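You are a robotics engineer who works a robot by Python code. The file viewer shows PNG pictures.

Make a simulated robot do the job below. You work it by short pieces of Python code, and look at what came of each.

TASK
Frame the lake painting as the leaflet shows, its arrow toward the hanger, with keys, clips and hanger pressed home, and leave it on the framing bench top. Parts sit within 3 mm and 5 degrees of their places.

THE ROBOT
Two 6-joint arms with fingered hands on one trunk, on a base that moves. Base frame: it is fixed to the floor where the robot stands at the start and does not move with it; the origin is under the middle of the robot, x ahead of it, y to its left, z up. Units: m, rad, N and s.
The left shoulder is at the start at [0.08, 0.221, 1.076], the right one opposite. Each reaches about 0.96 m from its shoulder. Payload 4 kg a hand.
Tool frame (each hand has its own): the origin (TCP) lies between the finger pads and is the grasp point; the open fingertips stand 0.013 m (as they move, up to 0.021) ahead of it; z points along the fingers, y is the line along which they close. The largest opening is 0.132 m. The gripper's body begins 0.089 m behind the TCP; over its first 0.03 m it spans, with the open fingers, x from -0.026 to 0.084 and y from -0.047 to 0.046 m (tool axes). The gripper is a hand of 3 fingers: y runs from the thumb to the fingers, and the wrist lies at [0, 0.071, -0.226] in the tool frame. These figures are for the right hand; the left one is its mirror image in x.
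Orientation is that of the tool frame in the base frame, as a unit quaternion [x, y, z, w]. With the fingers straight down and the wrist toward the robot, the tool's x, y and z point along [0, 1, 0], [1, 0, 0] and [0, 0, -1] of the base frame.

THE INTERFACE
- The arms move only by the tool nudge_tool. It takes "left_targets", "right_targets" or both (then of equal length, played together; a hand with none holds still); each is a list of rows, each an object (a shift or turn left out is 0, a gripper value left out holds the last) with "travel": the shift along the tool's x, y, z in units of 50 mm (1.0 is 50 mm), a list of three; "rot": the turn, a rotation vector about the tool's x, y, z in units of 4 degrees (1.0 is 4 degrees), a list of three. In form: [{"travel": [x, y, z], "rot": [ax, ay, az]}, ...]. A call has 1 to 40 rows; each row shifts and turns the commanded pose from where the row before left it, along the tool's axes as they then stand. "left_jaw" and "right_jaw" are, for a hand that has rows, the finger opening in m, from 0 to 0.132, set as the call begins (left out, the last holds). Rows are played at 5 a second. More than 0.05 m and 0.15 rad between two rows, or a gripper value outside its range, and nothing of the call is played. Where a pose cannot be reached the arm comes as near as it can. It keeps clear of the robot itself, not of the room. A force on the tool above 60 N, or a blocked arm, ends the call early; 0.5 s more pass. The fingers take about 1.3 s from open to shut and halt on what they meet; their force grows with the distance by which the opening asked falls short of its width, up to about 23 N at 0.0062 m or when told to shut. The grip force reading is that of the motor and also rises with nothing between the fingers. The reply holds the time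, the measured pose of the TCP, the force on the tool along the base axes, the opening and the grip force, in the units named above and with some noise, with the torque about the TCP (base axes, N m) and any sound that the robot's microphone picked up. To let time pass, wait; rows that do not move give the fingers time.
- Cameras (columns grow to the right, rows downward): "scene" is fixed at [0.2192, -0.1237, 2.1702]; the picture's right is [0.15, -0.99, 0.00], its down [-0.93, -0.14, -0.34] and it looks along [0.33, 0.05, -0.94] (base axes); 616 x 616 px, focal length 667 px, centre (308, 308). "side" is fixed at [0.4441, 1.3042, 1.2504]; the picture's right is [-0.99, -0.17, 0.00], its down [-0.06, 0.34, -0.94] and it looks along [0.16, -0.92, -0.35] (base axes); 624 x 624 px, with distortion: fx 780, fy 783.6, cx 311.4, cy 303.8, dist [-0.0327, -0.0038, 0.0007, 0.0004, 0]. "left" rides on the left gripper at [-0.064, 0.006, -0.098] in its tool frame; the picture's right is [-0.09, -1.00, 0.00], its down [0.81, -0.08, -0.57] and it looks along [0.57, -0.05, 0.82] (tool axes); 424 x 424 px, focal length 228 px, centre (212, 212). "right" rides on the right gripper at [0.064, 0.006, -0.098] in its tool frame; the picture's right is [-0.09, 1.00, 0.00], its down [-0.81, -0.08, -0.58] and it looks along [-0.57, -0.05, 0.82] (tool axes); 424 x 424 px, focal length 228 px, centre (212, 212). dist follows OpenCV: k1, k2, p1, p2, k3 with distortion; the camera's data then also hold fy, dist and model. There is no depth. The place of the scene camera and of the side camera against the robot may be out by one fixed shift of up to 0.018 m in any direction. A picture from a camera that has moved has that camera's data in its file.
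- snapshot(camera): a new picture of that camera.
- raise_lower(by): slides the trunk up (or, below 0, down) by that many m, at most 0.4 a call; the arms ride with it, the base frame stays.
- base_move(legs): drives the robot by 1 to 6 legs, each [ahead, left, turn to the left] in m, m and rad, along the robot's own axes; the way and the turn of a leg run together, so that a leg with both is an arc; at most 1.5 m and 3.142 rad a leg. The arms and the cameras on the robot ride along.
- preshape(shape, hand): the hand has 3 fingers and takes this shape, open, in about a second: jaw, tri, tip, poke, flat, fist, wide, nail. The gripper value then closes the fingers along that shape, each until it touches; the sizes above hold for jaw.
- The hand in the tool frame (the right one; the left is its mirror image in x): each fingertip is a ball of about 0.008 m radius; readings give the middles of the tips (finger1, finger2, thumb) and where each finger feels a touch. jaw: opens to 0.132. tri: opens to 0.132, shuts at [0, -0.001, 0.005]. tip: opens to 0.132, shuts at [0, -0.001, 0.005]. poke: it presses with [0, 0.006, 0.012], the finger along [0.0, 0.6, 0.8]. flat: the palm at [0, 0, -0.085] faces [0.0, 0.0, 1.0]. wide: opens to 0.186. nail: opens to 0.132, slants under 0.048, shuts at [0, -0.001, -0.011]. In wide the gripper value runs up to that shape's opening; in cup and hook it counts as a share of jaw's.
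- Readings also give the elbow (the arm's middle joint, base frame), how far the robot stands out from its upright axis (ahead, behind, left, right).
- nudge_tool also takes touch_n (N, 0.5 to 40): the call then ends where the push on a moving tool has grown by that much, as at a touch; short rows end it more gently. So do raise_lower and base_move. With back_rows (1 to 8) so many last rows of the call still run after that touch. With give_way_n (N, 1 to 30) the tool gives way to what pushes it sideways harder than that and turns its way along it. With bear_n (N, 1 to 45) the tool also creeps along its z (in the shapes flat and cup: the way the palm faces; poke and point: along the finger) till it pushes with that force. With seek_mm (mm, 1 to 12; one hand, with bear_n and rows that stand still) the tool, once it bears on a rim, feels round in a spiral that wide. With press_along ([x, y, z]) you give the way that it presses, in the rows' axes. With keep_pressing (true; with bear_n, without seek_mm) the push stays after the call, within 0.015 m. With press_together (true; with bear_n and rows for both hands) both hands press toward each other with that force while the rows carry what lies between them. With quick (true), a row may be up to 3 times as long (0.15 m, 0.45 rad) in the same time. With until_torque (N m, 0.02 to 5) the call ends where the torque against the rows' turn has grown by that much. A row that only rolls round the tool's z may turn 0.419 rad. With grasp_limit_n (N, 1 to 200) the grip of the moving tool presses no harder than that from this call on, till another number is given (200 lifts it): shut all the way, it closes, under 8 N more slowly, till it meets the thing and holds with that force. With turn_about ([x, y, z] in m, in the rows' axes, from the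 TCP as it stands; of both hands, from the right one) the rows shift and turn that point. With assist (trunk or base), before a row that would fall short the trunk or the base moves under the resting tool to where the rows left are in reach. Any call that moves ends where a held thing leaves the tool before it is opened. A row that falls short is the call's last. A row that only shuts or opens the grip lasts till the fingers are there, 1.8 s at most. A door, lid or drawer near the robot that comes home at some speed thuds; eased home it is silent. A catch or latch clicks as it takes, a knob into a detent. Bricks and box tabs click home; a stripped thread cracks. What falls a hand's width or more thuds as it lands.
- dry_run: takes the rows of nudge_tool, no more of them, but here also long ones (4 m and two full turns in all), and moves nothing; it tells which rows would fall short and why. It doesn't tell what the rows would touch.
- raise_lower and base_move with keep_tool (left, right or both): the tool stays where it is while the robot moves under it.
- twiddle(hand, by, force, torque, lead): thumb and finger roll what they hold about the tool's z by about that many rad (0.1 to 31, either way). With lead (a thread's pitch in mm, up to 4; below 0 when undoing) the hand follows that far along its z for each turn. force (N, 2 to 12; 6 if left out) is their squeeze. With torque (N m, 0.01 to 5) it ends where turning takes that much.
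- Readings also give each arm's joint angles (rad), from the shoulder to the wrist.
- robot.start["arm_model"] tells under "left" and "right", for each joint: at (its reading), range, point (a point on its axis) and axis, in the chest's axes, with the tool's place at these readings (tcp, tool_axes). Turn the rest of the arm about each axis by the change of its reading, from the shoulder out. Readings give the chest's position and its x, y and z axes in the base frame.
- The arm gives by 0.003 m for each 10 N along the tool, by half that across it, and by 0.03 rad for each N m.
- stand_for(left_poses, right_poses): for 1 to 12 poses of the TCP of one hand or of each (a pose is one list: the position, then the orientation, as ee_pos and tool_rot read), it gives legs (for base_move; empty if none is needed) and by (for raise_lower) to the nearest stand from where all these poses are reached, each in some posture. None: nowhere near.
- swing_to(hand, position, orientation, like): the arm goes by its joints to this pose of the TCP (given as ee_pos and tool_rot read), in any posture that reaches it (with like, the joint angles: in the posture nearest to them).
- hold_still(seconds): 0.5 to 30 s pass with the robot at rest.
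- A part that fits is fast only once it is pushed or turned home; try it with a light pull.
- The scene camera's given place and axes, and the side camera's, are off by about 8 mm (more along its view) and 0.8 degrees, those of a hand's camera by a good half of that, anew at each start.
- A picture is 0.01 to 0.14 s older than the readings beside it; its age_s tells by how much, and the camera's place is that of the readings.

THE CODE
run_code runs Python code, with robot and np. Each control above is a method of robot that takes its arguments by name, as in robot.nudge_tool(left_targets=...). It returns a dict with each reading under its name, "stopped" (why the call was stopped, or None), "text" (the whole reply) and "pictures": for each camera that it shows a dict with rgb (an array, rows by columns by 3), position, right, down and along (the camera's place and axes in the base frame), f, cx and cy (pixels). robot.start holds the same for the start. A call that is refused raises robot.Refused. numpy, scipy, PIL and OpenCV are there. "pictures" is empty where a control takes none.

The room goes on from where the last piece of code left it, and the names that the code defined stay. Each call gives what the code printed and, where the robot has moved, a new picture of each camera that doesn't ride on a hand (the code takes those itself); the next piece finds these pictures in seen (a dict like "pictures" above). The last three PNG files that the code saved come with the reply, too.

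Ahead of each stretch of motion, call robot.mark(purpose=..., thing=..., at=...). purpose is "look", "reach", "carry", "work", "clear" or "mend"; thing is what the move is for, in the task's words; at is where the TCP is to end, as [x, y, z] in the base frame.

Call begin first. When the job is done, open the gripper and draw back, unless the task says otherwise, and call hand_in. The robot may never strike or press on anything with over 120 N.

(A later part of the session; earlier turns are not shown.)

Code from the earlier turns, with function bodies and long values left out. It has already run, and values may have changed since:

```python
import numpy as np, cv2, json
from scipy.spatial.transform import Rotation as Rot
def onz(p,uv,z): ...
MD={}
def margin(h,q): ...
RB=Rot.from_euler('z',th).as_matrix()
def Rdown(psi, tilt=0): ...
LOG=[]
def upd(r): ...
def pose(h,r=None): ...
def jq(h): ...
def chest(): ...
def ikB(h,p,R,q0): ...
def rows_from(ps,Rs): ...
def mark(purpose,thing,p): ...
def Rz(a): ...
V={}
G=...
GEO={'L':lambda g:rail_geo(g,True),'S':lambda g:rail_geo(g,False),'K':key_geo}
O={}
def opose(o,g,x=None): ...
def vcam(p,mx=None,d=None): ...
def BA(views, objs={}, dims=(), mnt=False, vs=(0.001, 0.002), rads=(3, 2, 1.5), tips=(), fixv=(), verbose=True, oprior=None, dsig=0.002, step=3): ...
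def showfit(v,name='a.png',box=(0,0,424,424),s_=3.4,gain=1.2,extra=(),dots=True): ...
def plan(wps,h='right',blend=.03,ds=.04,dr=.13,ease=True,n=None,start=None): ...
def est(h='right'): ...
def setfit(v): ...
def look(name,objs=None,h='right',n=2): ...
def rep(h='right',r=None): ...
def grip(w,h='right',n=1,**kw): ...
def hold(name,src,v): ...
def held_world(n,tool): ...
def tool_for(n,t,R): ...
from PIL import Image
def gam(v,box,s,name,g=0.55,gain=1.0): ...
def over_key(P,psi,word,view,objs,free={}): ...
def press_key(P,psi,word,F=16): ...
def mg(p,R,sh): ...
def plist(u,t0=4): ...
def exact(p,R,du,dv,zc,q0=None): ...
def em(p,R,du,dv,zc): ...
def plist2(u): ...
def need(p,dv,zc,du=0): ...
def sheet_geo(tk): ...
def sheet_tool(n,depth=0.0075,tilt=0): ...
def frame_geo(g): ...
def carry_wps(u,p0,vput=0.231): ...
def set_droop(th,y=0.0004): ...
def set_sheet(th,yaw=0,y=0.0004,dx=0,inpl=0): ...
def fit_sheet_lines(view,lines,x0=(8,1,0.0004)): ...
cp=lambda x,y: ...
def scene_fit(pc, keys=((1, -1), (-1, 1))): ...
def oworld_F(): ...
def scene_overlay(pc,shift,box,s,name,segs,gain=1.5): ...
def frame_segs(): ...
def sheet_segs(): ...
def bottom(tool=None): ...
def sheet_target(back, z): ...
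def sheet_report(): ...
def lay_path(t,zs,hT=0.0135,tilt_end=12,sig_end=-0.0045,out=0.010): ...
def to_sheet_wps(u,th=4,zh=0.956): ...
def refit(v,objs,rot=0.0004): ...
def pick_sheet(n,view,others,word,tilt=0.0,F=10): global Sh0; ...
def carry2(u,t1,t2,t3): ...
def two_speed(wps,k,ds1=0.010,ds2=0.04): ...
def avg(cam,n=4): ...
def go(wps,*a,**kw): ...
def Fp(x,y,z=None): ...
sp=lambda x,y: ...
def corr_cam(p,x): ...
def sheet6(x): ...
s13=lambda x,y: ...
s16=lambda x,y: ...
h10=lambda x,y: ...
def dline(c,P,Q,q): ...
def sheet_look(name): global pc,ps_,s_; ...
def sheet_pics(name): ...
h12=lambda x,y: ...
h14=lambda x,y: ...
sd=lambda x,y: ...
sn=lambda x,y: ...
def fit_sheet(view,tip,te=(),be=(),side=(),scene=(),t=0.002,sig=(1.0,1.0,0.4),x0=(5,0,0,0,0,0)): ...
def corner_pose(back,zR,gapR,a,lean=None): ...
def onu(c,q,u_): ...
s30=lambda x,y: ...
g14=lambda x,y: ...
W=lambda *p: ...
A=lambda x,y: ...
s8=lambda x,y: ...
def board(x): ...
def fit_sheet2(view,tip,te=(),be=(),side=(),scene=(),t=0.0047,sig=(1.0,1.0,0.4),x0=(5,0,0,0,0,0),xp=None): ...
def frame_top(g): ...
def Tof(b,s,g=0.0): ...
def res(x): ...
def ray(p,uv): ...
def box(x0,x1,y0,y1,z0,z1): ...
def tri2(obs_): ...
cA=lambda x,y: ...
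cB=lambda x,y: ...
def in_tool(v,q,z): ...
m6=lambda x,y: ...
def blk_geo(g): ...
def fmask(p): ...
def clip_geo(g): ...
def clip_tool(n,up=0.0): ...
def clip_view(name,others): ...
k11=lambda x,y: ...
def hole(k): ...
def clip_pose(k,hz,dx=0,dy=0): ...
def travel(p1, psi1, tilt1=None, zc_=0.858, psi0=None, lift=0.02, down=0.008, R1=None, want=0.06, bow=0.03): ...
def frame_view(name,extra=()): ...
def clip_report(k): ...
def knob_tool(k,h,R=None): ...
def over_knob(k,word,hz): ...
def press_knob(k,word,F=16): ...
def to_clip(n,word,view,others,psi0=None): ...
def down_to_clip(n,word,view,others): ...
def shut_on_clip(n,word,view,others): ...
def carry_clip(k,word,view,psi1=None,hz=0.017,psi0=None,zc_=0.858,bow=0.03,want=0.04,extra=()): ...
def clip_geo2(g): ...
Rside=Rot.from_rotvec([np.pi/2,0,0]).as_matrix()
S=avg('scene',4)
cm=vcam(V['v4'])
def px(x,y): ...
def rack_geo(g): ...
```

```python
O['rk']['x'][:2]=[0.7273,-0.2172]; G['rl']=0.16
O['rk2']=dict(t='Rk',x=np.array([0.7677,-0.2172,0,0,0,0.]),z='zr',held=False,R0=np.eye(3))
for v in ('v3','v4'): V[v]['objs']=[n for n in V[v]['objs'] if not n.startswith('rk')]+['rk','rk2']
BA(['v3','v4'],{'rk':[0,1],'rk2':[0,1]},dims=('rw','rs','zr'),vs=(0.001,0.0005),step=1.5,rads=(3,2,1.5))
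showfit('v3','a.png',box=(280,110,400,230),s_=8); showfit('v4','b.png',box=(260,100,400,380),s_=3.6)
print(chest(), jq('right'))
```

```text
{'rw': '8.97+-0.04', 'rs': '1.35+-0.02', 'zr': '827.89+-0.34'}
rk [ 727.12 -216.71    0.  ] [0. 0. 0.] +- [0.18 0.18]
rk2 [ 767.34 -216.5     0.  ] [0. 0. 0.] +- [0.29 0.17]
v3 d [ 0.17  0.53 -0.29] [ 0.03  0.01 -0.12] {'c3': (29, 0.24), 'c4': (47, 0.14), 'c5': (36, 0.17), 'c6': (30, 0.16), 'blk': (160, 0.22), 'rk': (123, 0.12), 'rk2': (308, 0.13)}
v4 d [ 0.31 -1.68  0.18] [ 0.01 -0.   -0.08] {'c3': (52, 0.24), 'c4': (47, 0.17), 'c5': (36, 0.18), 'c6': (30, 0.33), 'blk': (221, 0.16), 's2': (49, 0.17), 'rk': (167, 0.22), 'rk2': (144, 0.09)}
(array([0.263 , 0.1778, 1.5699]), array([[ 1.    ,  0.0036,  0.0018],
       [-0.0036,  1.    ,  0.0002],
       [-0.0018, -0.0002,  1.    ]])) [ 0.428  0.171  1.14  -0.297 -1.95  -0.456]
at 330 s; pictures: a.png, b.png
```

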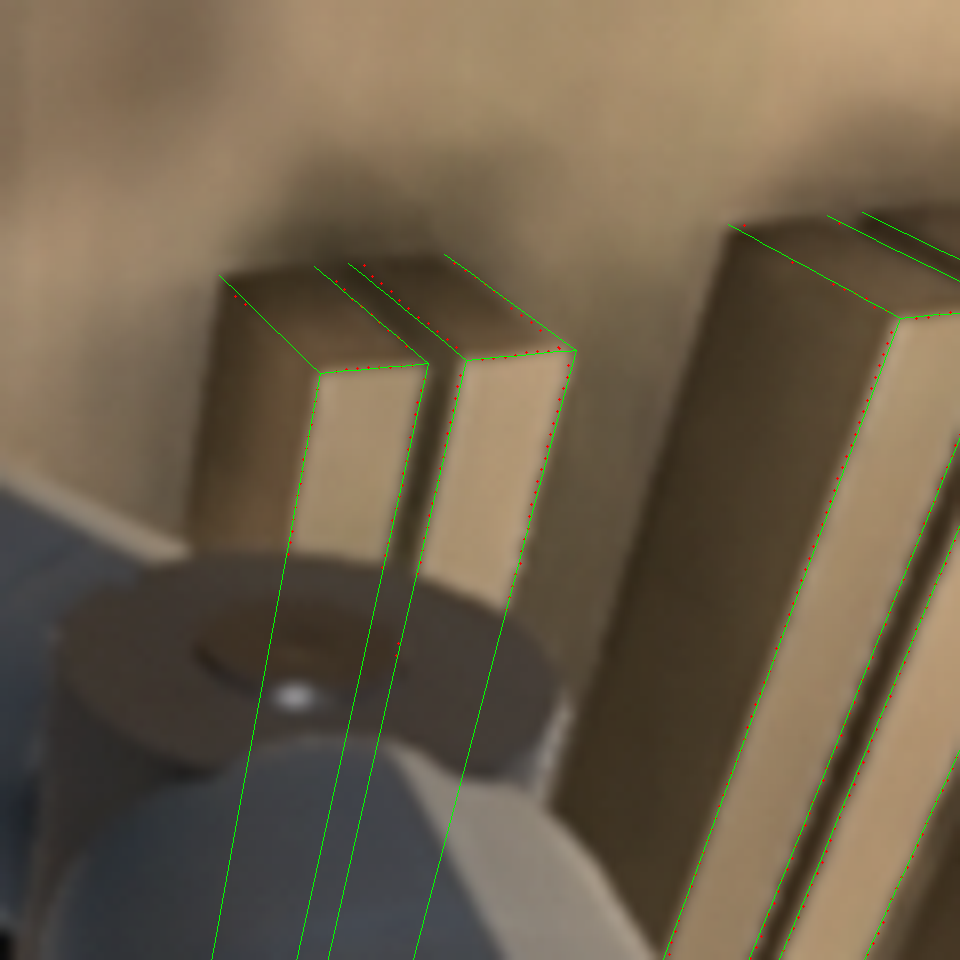

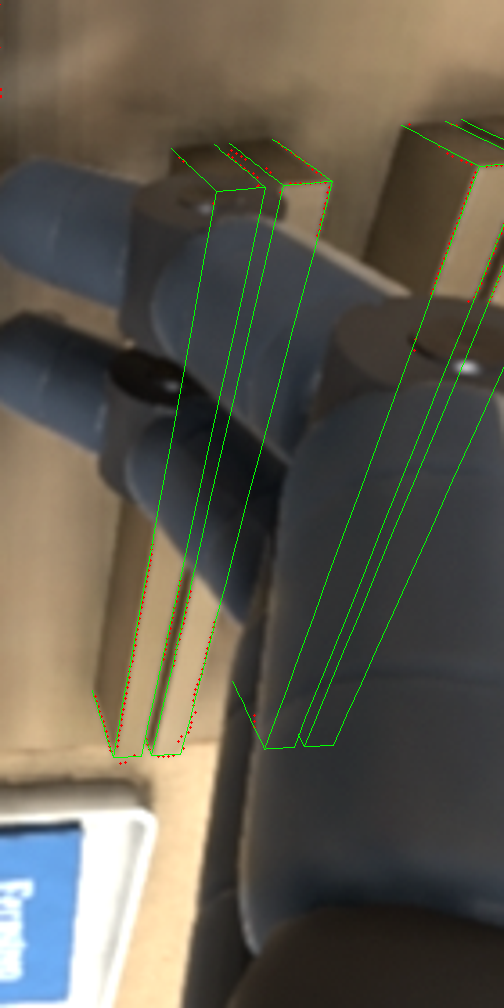

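```python
def frame2(a,b):
    a=a/np.linalg.norm(a); b=b-a*(a@b); b/=np.linalg.norm(b); return np.c_[a,b,np.cross(a,b)]
def gstar(beta=35,Y=0.0015,Tt=np.array([0,-0.0127,0.0042]),Ft=np.array([-0.012,0.012,0.005]),zT=0.0084,zF=0.0045):
    # clip pose in the tool frame for the two-tip pinch
    Tc=np.array([0.0141,Y,zT]); Fc=np.array([-0.0134,Y,zF]); b=np.radians(beta)
    A=frame2(Ft-Tt,np.array([0,0,1.]))@frame2(Fc-Tc,np.array([0,-np.cos(b),-np.sin(b)])).T
    return (Tt+Ft)/2-A@(Tc+Fc)/2,A
def tool_of(t,R,a,A): tR=R@A.T; return t-tR@a,tR
a_,A_=gstar()
t_r=np.array([0.7271,-0.2255,G['zr']+0.006]); R_r=Rz(180)@Rside
print('k',R_r[:,2],'t',R_r[:,0],'Y',R_r[:,1])
def test(name,p,R):
    best=None
    q,e=ikB('right',p,R,jq('right')); print(name,np.round(p,4),'z',np.round(R[:,2],2),'y',np.round(R[:,1],2),'q',q.round(2),'m',margin('right',q).round(2),'e %.4f'%e,'wrist',np.round(p+R@np.array([0,.071,-.226]),3))
test('pick',*tool_of(t_r,R_r,a_,A_))
for k in ('FR','FL','R','NL','L'):
    P,Rh,psi=hole(k); test(k,*tool_of(P+np.array([0,0,0.005]),Rh,a_,A_))
test('iv pick',np.array([0.648,-0.247,0.834]),Rdown(58,0)); test('iv place',np.array([0.727,-0.226,0.843]),Rdown(-90,0))
print(MD['right']['rng'])
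```

```text
k [0. 1. 0.] t [-1.  0.  0.] Y [-0. -0.  1.]
pick [ 0.7253 -0.2116  0.8359] z [-0.05 -0.57 -0.82] y [ 0.94  0.24 -0.23] q [ 0.05  0.55  0.28 -0.67 -1.7   0.08] m [1.82 1.61 0.25 2.19 0.31 2.92] e 0.0143 wrist [ 0.804 -0.066  1.005]
FR [0.753  0.182  0.8344] z [-0.05  0.82 -0.57] y [0.94 0.23 0.24] q [-0.12  0.71 -0.04  0.56 -1.46 -0.89] m [ 1.75  1.45 -0.07  2.3   0.55  2.11] e 0.0496 wrist [0.831 0.012 0.98 ]
FL [0.7532 0.2787 0.8344] z [-0.05  0.82 -0.57] y [0.94 0.23 0.24] q [-0.31  0.65  0.14  0.68 -1.46 -0.72] m [1.56 1.52 0.1  2.18 0.55 2.28] e 0.0666 wrist [0.831 0.109 0.98 ]
R [0.6726 0.1292 0.8344] z [ 0.82  0.05 -0.57] y [ 0.23 -0.94  0.24] q [-0.53 -0.3   1.28  1.31 -0.33  0.25] m [1.34 0.85 1.25 1.55 1.68 2.75] e 0.0000 wrist [0.503 0.051 0.98 ]
NL [0.5967 0.2832 0.8344] z [ 0.05 -0.82 -0.57] y [-0.94 -0.23  0.24] q [-1.23  0.46  0.56 -0.84 -1.41  3.97] m [ 0.64  1.61  0.52  2.02  0.59 -0.97] e 0.0643 wrist [0.519 0.453 0.98 ]
L [0.6771 0.336  0.8344] z [-0.82 -0.05 -0.57] y [-0.23  0.94  0.24] q [-0.74  0.92 -0.11 -0.12 -1.66 -1.45] m [ 1.13  1.25 -0.15  2.74  0.35  1.56] e 0.1674 wrist [0.847 0.414 0.98 ]
iv pick [ 0.648 -0.247  0.834] z [ 0.  0. -1.] y [0.53 0.85 0.  ] q [ 0.39  0.06  1.21 -0.69 -1.44 -1.25] m [1.48 1.21 1.17 2.17 0.56 1.75] e 0.0000 wrist [ 0.686 -0.187  1.06 ]
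iv place [ 0.727 -0.226  0.843] z [ 0.  0. -1.] y [ 0. -1.  0.] q [ 0.58  0.33  0.87  0.57 -1.62  0.9 ] m [1.29 1.48 0.83 2.29 0.39 2.11] e 0.0000 wrist [ 0.727 -0.297  1.069]
[[-1.8675  1.8675]
 [-1.1519  2.1642]
 [ 0.0349  2.5656]
 [-2.8623  2.8623]
 [-2.0071  2.0071]
 [-3.002   3.002 ]]
at 330 s; pictures: none, as the robot has not moved
```

```python
print('left',pose('left'))
ks=[k for k in LOG[-1] if 'chest' in k]; print(ks)
pk=tool_of(t_r,R_r,a_,A_)
fin={k:tool_of(hole(k)[0]+np.array([0,0,0.005]),hole(k)[1],a_,A_) for k in ('FR','FL','R')}
for zc in (1.57,1.54,1.52,1.50,1.47,1.44):
    out=[]
    for nm,(p,R) in [('pick',pk)]+list(fin.items())+[('ivpick',(np.array([0.648,-0.247,0.834]),Rdown(58,0))),('ivplace',(np.array([0.727,-0.226,0.843]),Rdown(-90,0))),('mid',(np.array([0.70,-0.226,0.865]),Rdown(-20,0)))]:
        q,e=exact(p,R,0,0,zc); out.append('%s e%.3f m2 %.2f q5 %.2f'%(nm,e,margin('right',q)[2],q[4]))
    print(zc,' | '.join(out))
zs=[(round(l['time']),round(l[ks[0]][2],3),np.round(RB.T@np.array(l['left_ee_pos']),2).tolist()) for l in LOG[::8]] if ks else None; print(zs)
```

```text
left (array([0.6209, 0.6729, 1.1898]), array([[-0.1433, -0.9895,  0.0209],
       [-0.9894,  0.1437,  0.0188],
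       [-0.0216, -0.018 , -0.9996]]))
['chest position', 'chest axes']
1.57 pick e0.011 m2 -0.06 q5 -1.56 | FR e0.049 m2 -0.11 q5 -1.44 | FL e0.064 m2 0.01 q5 -1.43 | R e0.000 m2 1.25 q5 -0.33 | ivpick e0.000 m2 1.17 q5 -1.44 | ivplace e0.000 m2 0.83 q5 -1.62 | mid e0.000 m2 0.90 q5 -1.96
1.54 pick e0.000 m2 0.55 q5 -1.85 | FR e0.029 m2 -0.03 q5 -1.51 | FL e0.045 m2 0.16 q5 -1.50 | R e0.000 m2 1.14 q5 -0.37 | ivpick e0.000 m2 1.23 q5 -1.52 | ivplace e0.000 m2 1.00 q5 -1.72 | mid e0.000 m2 1.05 q5 -2.07
1.52 pick e0.000 m2 0.73 q5 -1.93 | FR e0.016 m2 0.11 q5 -1.59 | FL e0.033 m2 0.25 q5 -1.58 | R e0.000 m2 1.05 q5 -0.40 | ivpick e0.000 m2 1.15 q5 -1.57 | ivplace e0.000 m2 1.09 q5 -1.78 | mid e0.000 m2 1.13 q5 -2.14
1.5 pick e0.000 m2 0.86 q5 -2.00 | FR e0.000 m2 0.36 q5 -1.71 | FL e0.018 m2 0.21 q5 -1.58 | R e0.000 m2 0.96 q5 -0.43 | ivpick e0.000 m2 1.07 q5 -1.61 | ivplace e0.000 m2 1.18 q5 -1.84 | mid e0.000 m2 1.21 q5 -2.21
1.47 pick e0.000 m2 1.02 q5 -2.08 | FR e0.000 m2 0.70 q5 -1.89 | FL e0.000 m2 0.51 q5 -1.72 | R e0.000 m2 0.84 q5 -0.49 | ivpick e0.000 m2 0.97 q5 -1.68 | ivplace e0.000 m2 1.24 q5 -1.91 | mid e0.000 m2 1.22 q5 -2.30
1.44 pick e0.000 m2 1.15 q5 -2.15 | FR e0.000 m2 0.89 q5 -1.99 | FL e0.000 m2 0.76 q5 -1.84 | R e0.000 m2 0.73 q5 -0.55 | ivpick e0.000 m2 0.88 q5 -1.75 | ivplace e0.000 m2 1.15 q5 -1.99 | mid e0.000 m2 1.12 q5 -2.39
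[(6, 1.076, [0.26, 0.55, 0.7]), (23, 1.376, [0.62, 0.57, 1.0]), (39, 1.47, [0.62, 0.57, 1.09]), (56, 1.471, [0.62, 0.57, 1.09]), (69, 1.51, [0.62, 0.78, 1.13]), (88, 1.534, [0.62, 0.78, 1.15]), (103, 1.534, [0.62, 0.78, 1.16]), (117, 1.535, [0.62, 0.78, 1.16]), (134, 1.535, [0.62, 0.78, 1.16]), (150, 1.534, [0.62, 0.78, 1.16]), (164, 1.535, [0.62, 0.78, 1.16]), (186, 1.535, [0.62, 0.79, 1.15]), (205, 1.569, [0.62, 0.67, 1.19]), (219, 1.584, [0.62, 0.67, 1.21]), (235, 1.585, [0.62, 0.67, 1.2]), (254, 1.584, [0.62, 0.67, 1.2]), (276, 1.535, [0.62, 0.67, 1.15]), (300, 1.571, [0.62, 0.67, 1.19]), (312, 1.569, [0.62, 0.67, 1.19]), (329, 1.57, [0.62, 0.67, 1.19])]
at 330 s; pictures: none, as the robot has not moved
```

```python
def iv_tool(up=0.0,tT=0.0):
    t,R=opose(O['s2'],G); psi=np.degrees(O['s2']['x'][5])+90
    p=t+R@np.array([tT,0,0.0029]); p[2]=G['zk']+0.0156+up
    return p,Rdown(psi,-1.0)
print(iv_tool(), est()[0])
p,R=iv_tool(0.015); p0,R0=est()
mark('mend','reach for the tipped clip 2',iv_tool()[0])
r=go([(p+np.array([0,0,0.005]),R),(p,R)],jaw=0.011,blend=0.004,ds=0.01,dr=0.14,still=2)
look('v5',['c3','c4','c5','c6','blk','s2','rk','rk2'],n=4); V['v5']['tight']=True
BA(['v5'],{},vs=(0.001,0.0005),step=1.5,rads=(4,3,2,1.5)); setfit('v5')
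showfit('v5','a.png',box=(110,110,320,320),s_=4.8); print(np.round((iv_tool()[0]-est()[0])*1000,1))
```

```text
(array([ 0.6475, -0.249 ,  0.8338]), array([[-0.8504,  0.5261, -0.0092],
       [ 0.5262,  0.8502, -0.0148],
       [ 0.    , -0.0175, -0.9998]])) [ 0.6523 -0.2202  0.8556]
check right rows 10 min margins [1.44 1.19 1.09 2.15 0.06 1.72] ik err 0.0000 max dq 0.11 end q [ 0.38  0.04  1.27 -0.71 -1.48 -1.28]
t 332.8 right p [ 0.6479 -0.2493  0.851 ] psi 58.4 F [ 0.3 -0.  -0.2] w 0.0112 grip 0.0 stopped None
   cam [ 0.647  -0.2485  0.8494] err mm [-0.5  0.5  0.6] deg [ 0.23 -0.02  0.17]
v5 d [ 0.51 -0.47 -0.73] [ 0.06  0.03 -0.15] {'c3': (24, 0.5), 'c4': (5, 0.75), 'c5': (6, 0.72), 'blk': (304, 0.14), 's2': (40, 0.47), 'rk': (191, 0.13), 'rk2': (174, 0.18)}
[ -0.4   0.4 -14.7]
at 333 s; pictures: scene, side, a.png
```

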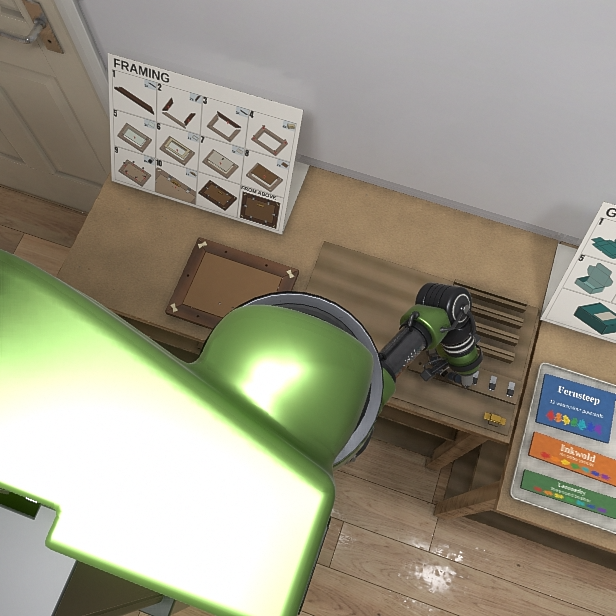

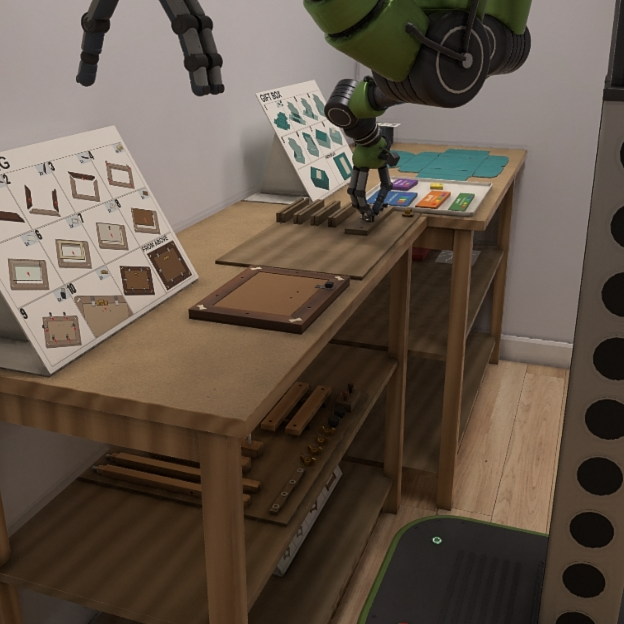

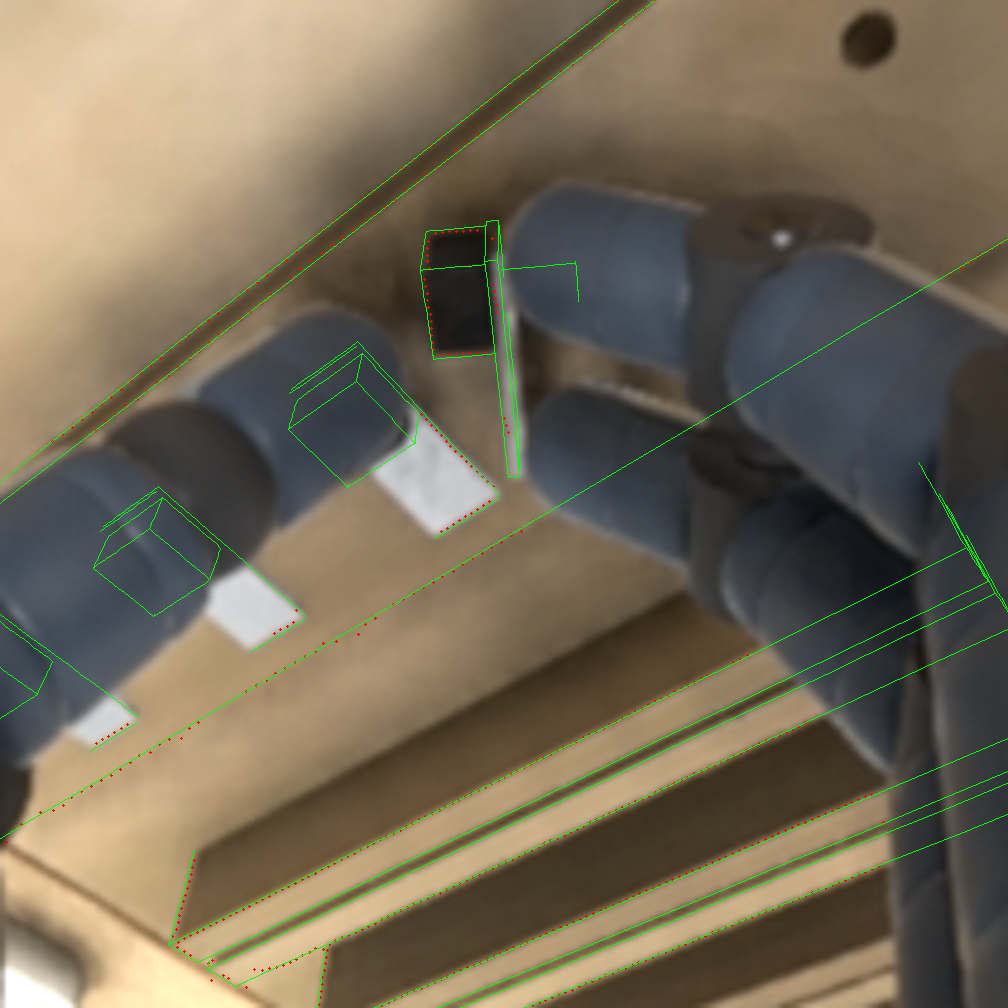

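```python
BA(['v4','v5'],{'s2':[0,1,5]},dims=('Ca','Ch_'),vs=(0.001,0.0005),step=1,rads=(2,1.5,1.2),dsig=0.0005); setfit('v5')
print(np.round((iv_tool()[0]-est()[0])*1000,1))
a=iv_tool(0.009); b=iv_tool(0.003); c=iv_tool(-0.003)
ps,Rs=plan([a,b],'right',0.003,0.004,0.1,False,None,start=est())
ps=list(ps)+[b[0]+(c[0]-b[0])*k/5 for k in range(1,6)]; Rs=list(Rs)+[c[1]]*5
ps.append(ps[-1]+np.array([0,0,0.0002])); Rs.append(Rs[-1])
r=upd(robot.nudge_tool(right_targets=rows_from(ps,Rs),touch_n=1.5,back_rows=1)); rep()
def rack_view(name,objs,free={}):
    look(name,objs,n=4); V[name]['tight']=True
    BA([name],free,vs=(0.001,0.0005),step=1.5,rads=(4,3,2,1.5)); setfit(name)
rack_view('v6',['c3','c4','c5','c6','blk','s2','rk','rk2'])
showfit('v6','a.png',box=(110,110,320,320),s_=4.8); print(np.round((iv_tool()[0]-est()[0])*1000,1))
```

```text
{'Ca': '5.61+-0.06', 'Ch_': '8.04+-0.14'}
s2 [ 649.46 -246.05    6.  ] [  0.    0.  -33.4] +- [0.09 0.1  8.81]
v4 d [ 0.31 -1.64  0.16] [ 0.   -0.01 -0.09] {'c3': (77, 0.23), 'c4': (69, 0.18), 'c5': (53, 0.18), 'c6': (44, 0.33), 'blk': (224, 0.15), 's2': (63, 0.26), 'rk': (200, 0.21), 'rk2': (164, 0.09)}
v5 d [ 0.49 -0.47 -0.67] [ 0.06  0.03 -0.17] {'c3': (35, 0.51), 'c4': (8, 0.75), 'c5': (9, 0.72), 'blk': (330, 0.13), 's2': (53, 0.1), 'rk': (267, 0.12), 'rk2': (235, 0.18)}
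[  0.    0.9 -14.8]
t 335.6 right p [ 0.6489 -0.2486  0.8363] psi 56.8 F [-0.   0.6  0.1] w 0.0126 grip 0.1 stopped None
    {'a touch in row 8; it went on from row 9': ''}
v6 d [ 0.8  -0.92 -2.08] [ 0.04  0.04 -0.11] {'c3': (46, 0.44), 'c4': (13, 0.84), 'c5': (13, 0.18), 'blk': (263, 0.15), 's2': (43, 0.2), 'rk': (204, 0.13), 'rk2': (177, 0.19)}
[-0.3  0.2  0.3]
at 336 s; pictures: scene, side, a.png
```

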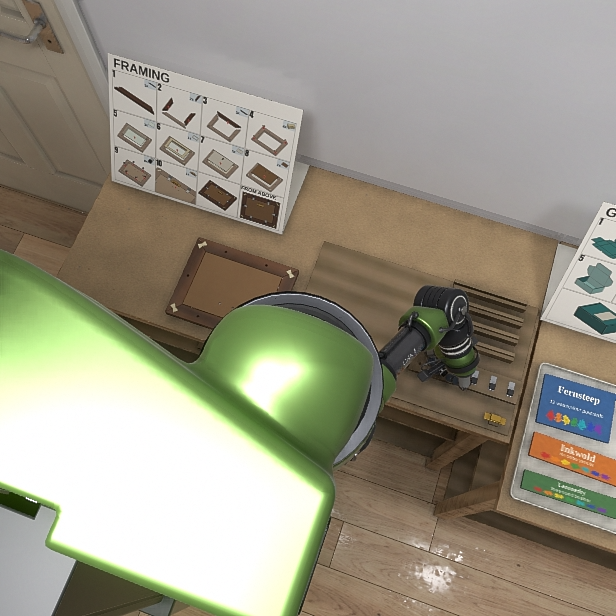

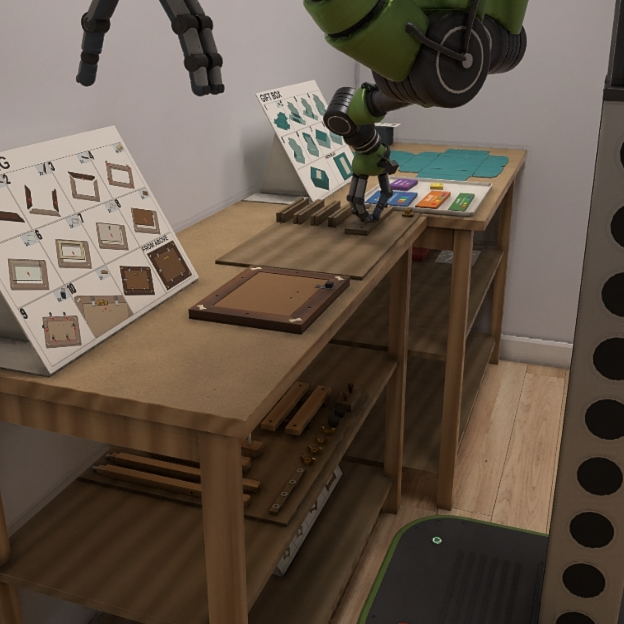

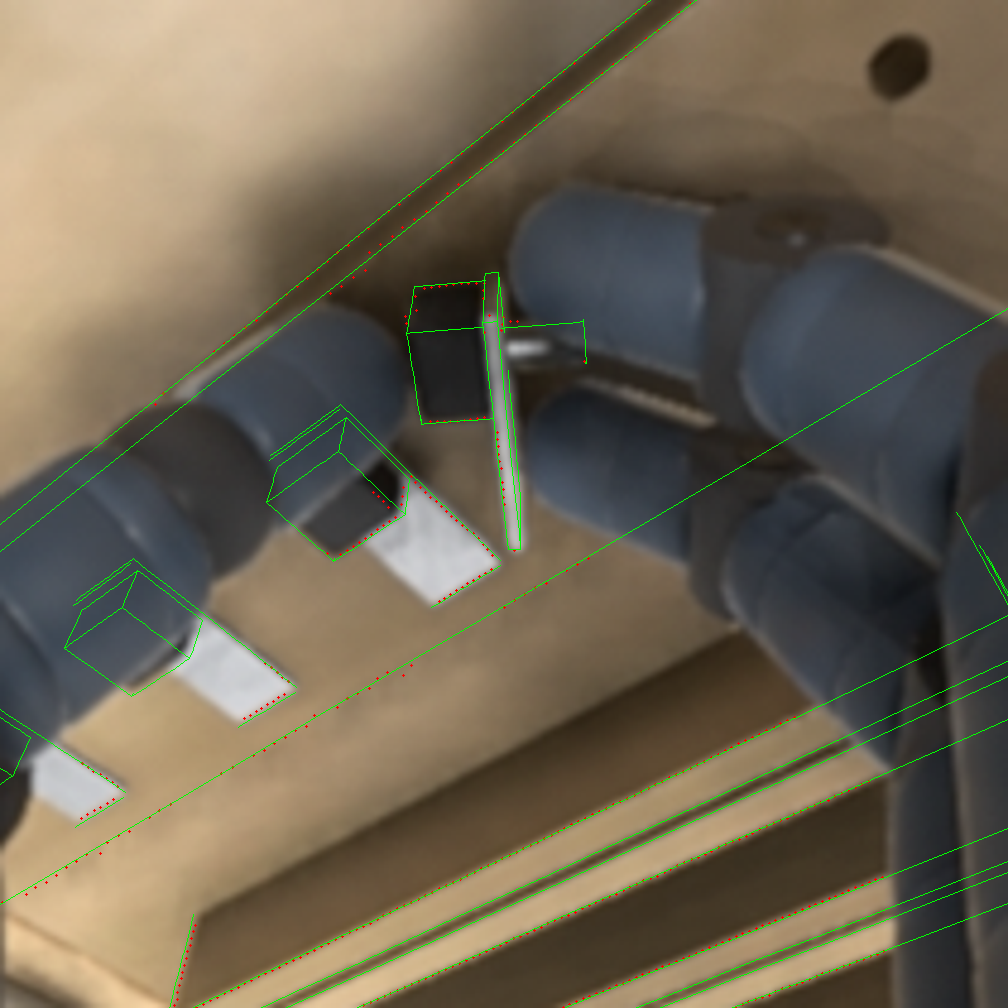

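```python
mark('mend','grip the tipped clip 2',est()[0])
grip(0.002,n=5,grasp_limit_n=5)
rack_view('v7',['c3','c4','c5','c6','blk','rk','rk2'])
V['v7']['objs'].append('s2'); O['s2b']=dict(O['s2']); O['s2b']['x']=O['s2']['x'].copy(); V['v7']['objs'][-1]='s2b'
BA(['v7'],{'s2b':[0,1,5]},vs=(0.001,0.0005),step=1,rads=(3,2,1.5,1.2)); setfit('v7')
showfit('v7','a.png',box=(150,130,290,270),s_=7)
hold('Ch','s2b','v7'); print(np.round(O['Ch']['x'][:3]*1000,2))
```

```text
t 337.2 right p [ 0.6487 -0.2484  0.8361] psi 56.8 F [-0.   0.2  0.1] w 0.0059 grip 4.9 stopped None
    {'right_touch': [[0.0064, 0.0074, 0.0048], [-0.0085, 0.0065, 0.0065], [-0.0006, -0.0046, 0.0045]]}
   tips [[0.0121, 0.01, 0.005], [-0.0116, 0.0117, 0.0051], [-0.0001, -0.0108, 0.0025]]
v7 d [ 0.17 -0.28 -0.98] [ 0.01  0.02 -0.1 ] {'c3': (38, 0.62), 'c4': (4, 0.85), 'c5': (11, 0.9), 'blk': (284, 0.15), 'rk': (199, 0.11), 'rk2': (170, 0.2)}
s2b [ 651.33 -245.16    6.  ] [  0.    0.  -43.1] +- [ 0.15  0.17 38.57]
v7 d [ 0.15 -0.29 -0.94] [ 0.01  0.03 -0.11] {'c3': (48, 0.63), 'c4': (5, 0.87), 'c5': (12, 0.15), 'blk': (315, 0.14), 'rk': (248, 0.12), 'rk2': (178, 0.2), 's2b': (19, 0.12)}
[-0.97  4.91  9.04]
at 337 s; pictures: scene, side, a.png
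```

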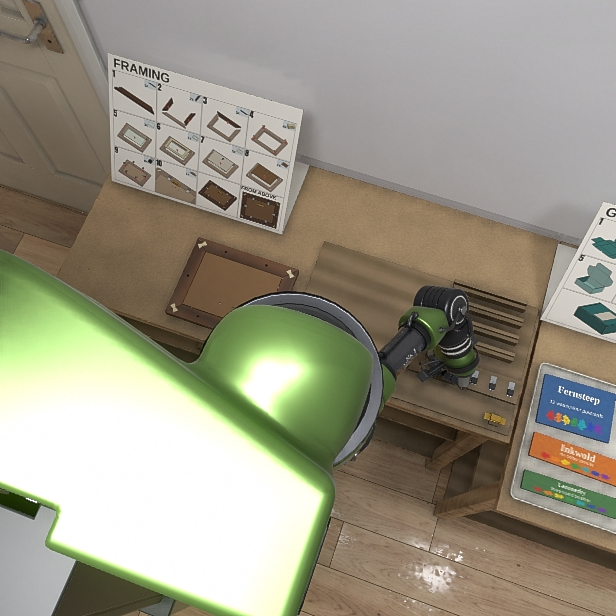

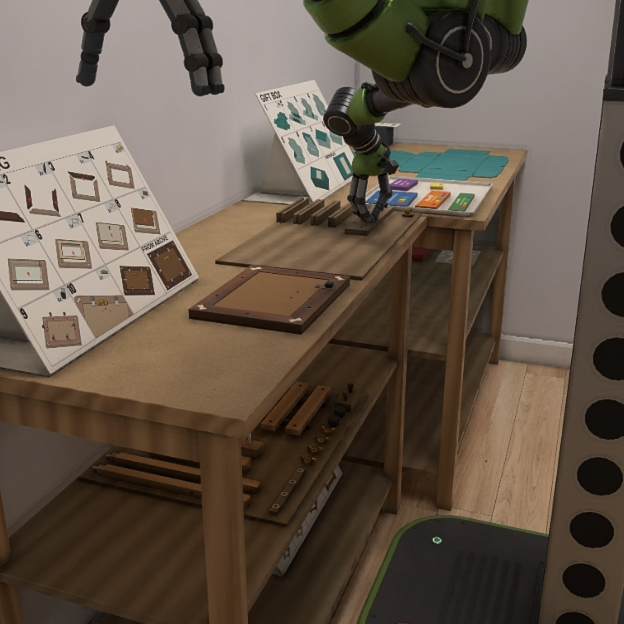

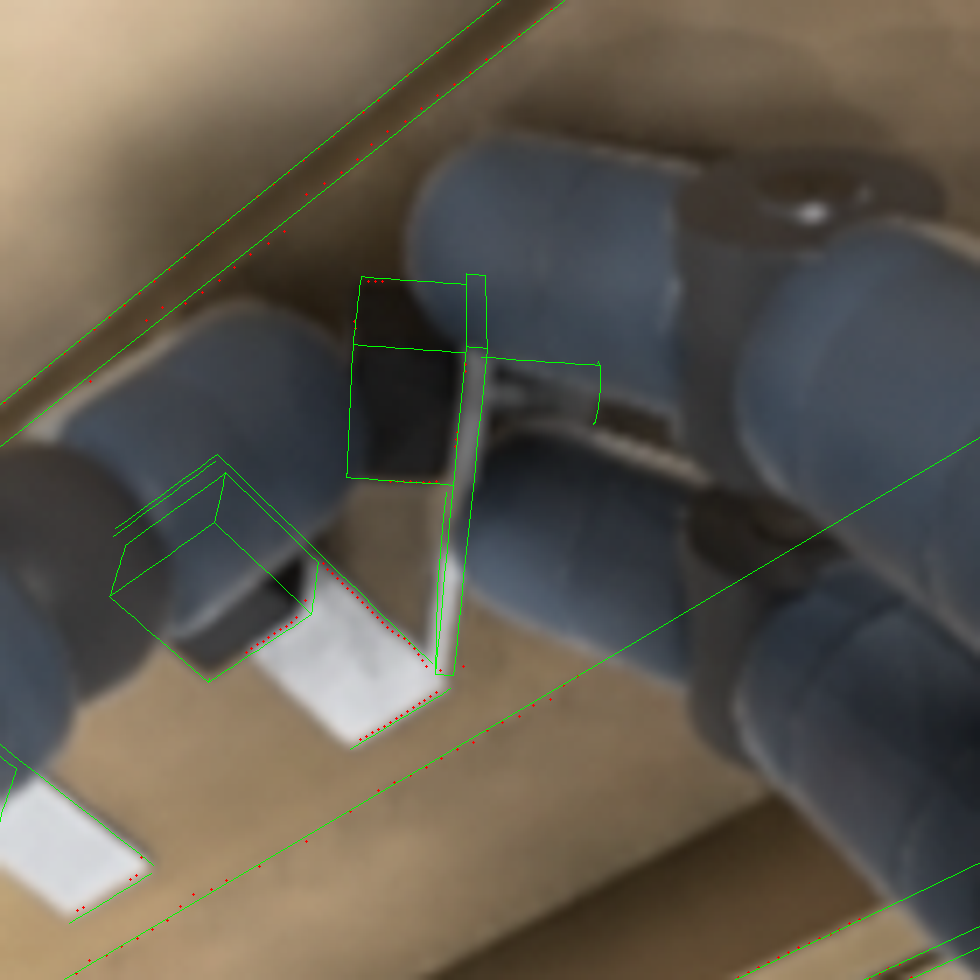

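```python
p0,R0=est()
mark('mend','lift the tipped clip 2',p0+[0,0,0.02])
r=go([(p0+[0,0,0.02],R0)],ds=0.005,still=1)
rack_view('v8',['c3','c4','c5','c6','blk','rk','rk2']); V['v8']['objs'].append('Ch')
showfit('v8','a.png',box=(150,130,290,270),s_=7); gam('v8',(170,140,290,260),8,'b.png',0.6,1.4)
```

```text
check right rows 6 min margins [1.49 1.2  1.15 2.15 0.5  1.74] ik err 0.0000 max dq 0.02 end q [ 0.38  0.04  1.28 -0.71 -1.51 -1.26]
t 338.9 right p [ 0.6469 -0.2481  0.855 ] psi 56.8 F [ 0.3 -0.8  0.6] w 0.0059 grip 5.3 stopped None
    {'right_touch': [[0.0048, 0.0085, 0.0051], [-0.0091, 0.0061, 0.0058], [-0.0019, -0.0039, 0.0041]]}
   cam [ 0.6461 -0.2485  0.853 ] err mm [-1.8  0.  -0.4] deg [-0.04 -0.    0.17]
v8 d [ 0.05 -0.6  -0.12] [ 0.01  0.02 -0.09] {'c3': (14, 0.53), 'c5': (1, 0.86), 'blk': (296, 0.12), 'rk': (175, 0.09), 'rk2': (160, 0.18)}
at 339 s; pictures: scene, side, a.png, b.png
```

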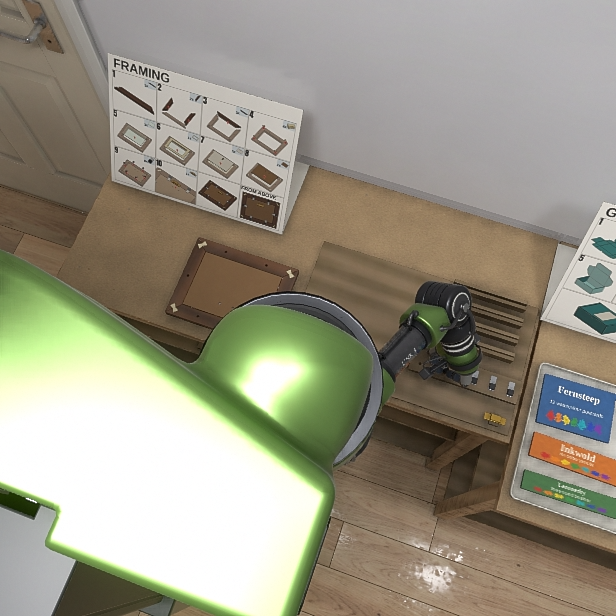

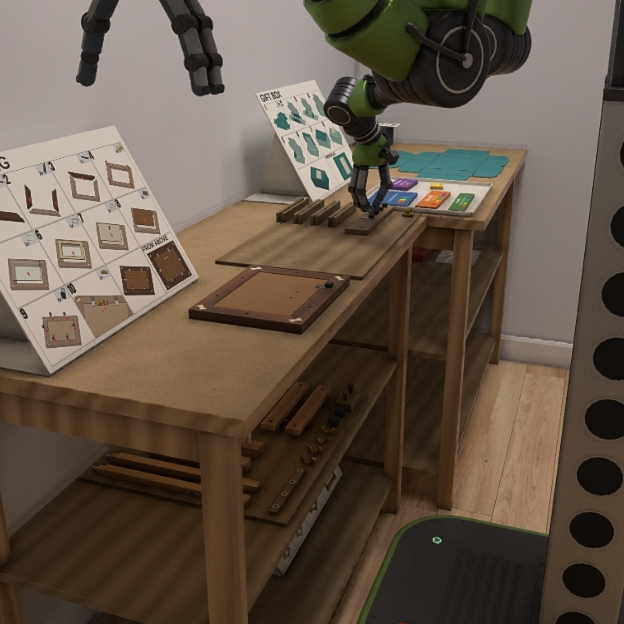

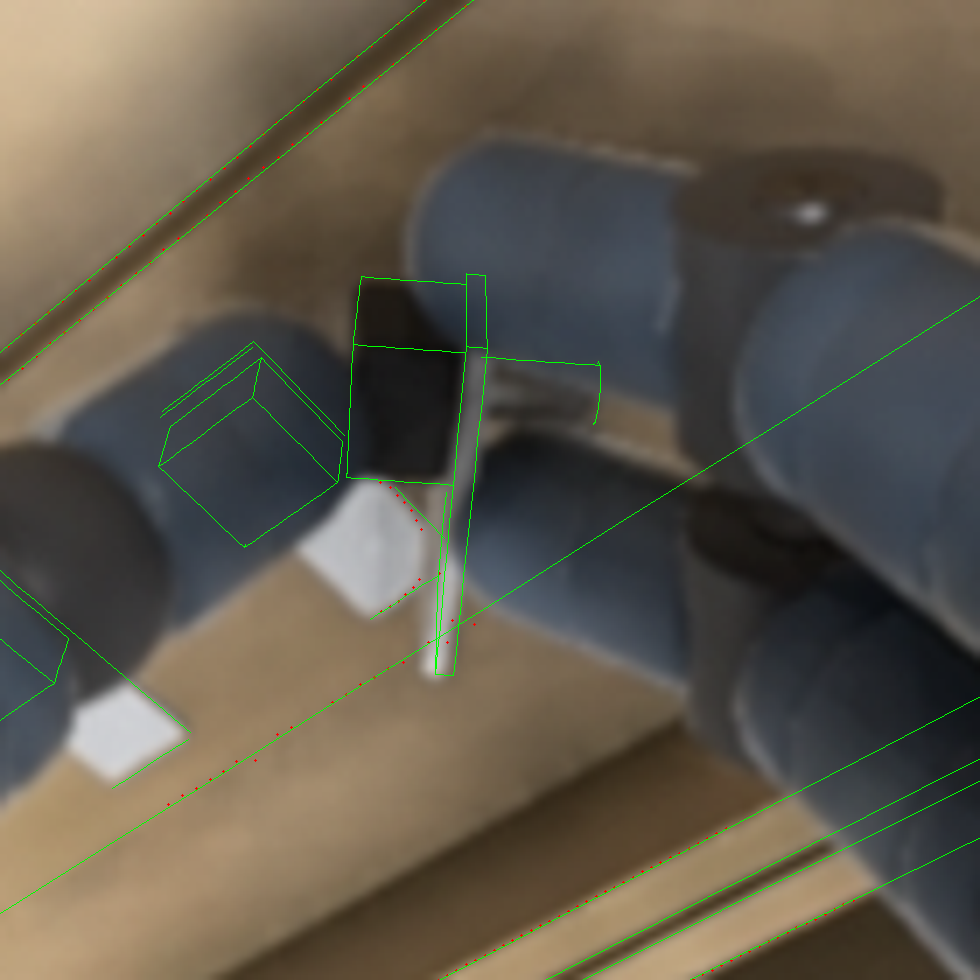

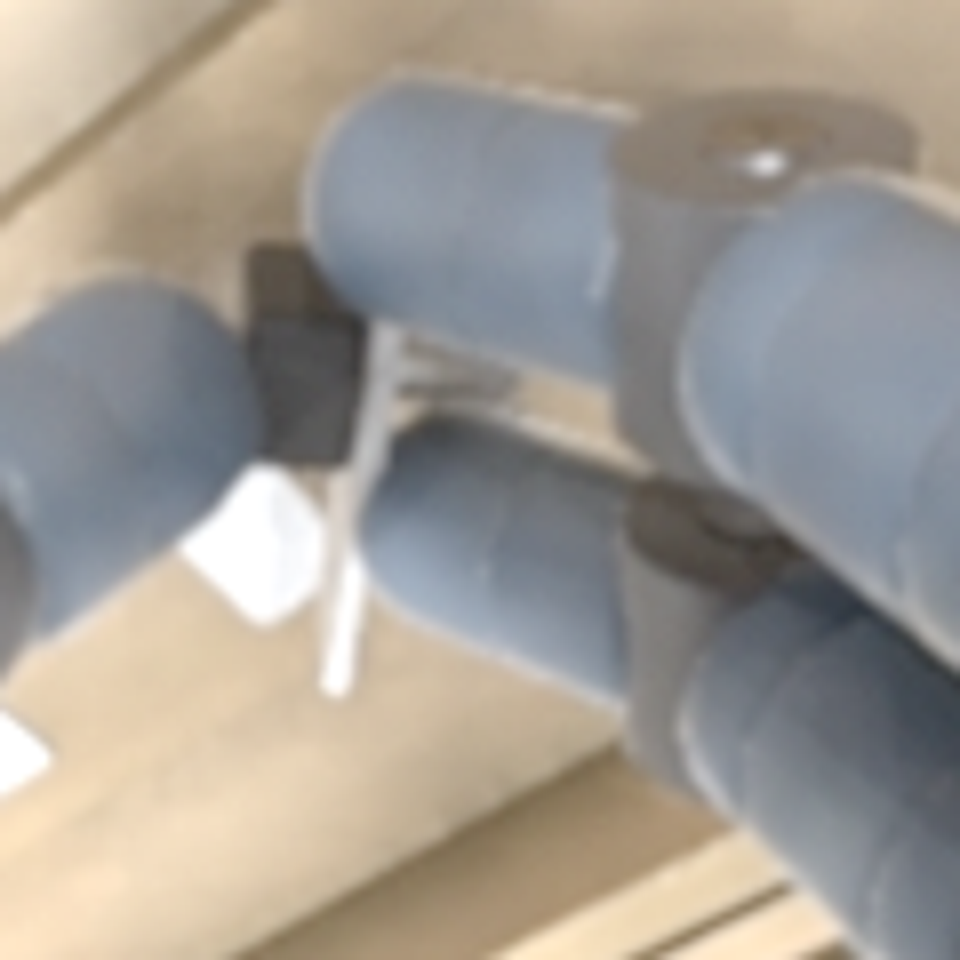

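```python
O['Ch']['x'][5]+=np.radians(1.0)
p,R=tool_for('Ch',t_r+np.array([0,0,0.005]),R_r); psi1=np.degrees(np.arctan2(R[1,1],R[0,1])); print(p,psi1)
w=travel(p,psi1,R1=R,want=0.04,zc_=0.854,bow=0.0,down=0.02)
mark('mend','rest clip 2 on the rack end to regrip it',p-[0,0,0.005])
r=go(w,blend=0.006,ds=0.02,dr=0.14,still=1)
rack_view('v9',['c3','c4','blk','rk','rk2']); V['v9']['objs'].append('Ch')
showfit('v9','a.png',box=(110,110,320,320),s_=4.8); gam('v9',(170,140,290,260),8,'b.png',0.6,1.4)
t,Rc=held_world('Ch',est()); print(np.round((t-t_r)*1000,1),np.degrees(Rot.from_matrix(Rc@R_r.T).as_rotvec()).round(1))
```

```text
[ 0.7272 -0.2207  0.848 ] -79.25783887677619
extra lean 0 margins [0.27 0.14 0.08 0.09 0.15]
check right rows 19 min margins [1.31 1.19 0.76 2.16 0.08 1.74] ik err 0.0000 max dq 0.12 end q [ 0.55  0.37  0.81  0.51 -1.71  0.76]
t 343.1 right p [ 0.7271 -0.218   0.8506] psi -79.0 F [ 0.3  0.3 -0.8] w 0.0051 grip 4.5 stopped None
    {'right_touch': [[0.0046, 0.0089, 0.0048], [-0.007, 0.007, 0.0058], [-0.0023, -0.0042, 0.0044]]}
   cam [ 0.7274 -0.2183  0.8489] err mm [0.2 2.4 0.8] deg [0.12 0.06 0.24]
v9 d [ 1.27 -0.31  0.67] [-0.01  0.02 -0.01] {'c3': (7, 0.99), 'blk': (113, 0.32), 'rk': (151, 0.24), 'rk2': (312, 0.51)}
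[1.3 0.8 6.3] [0.  0.1 0.1]
at 343 s; pictures: scene, side, a.png, b.png
```

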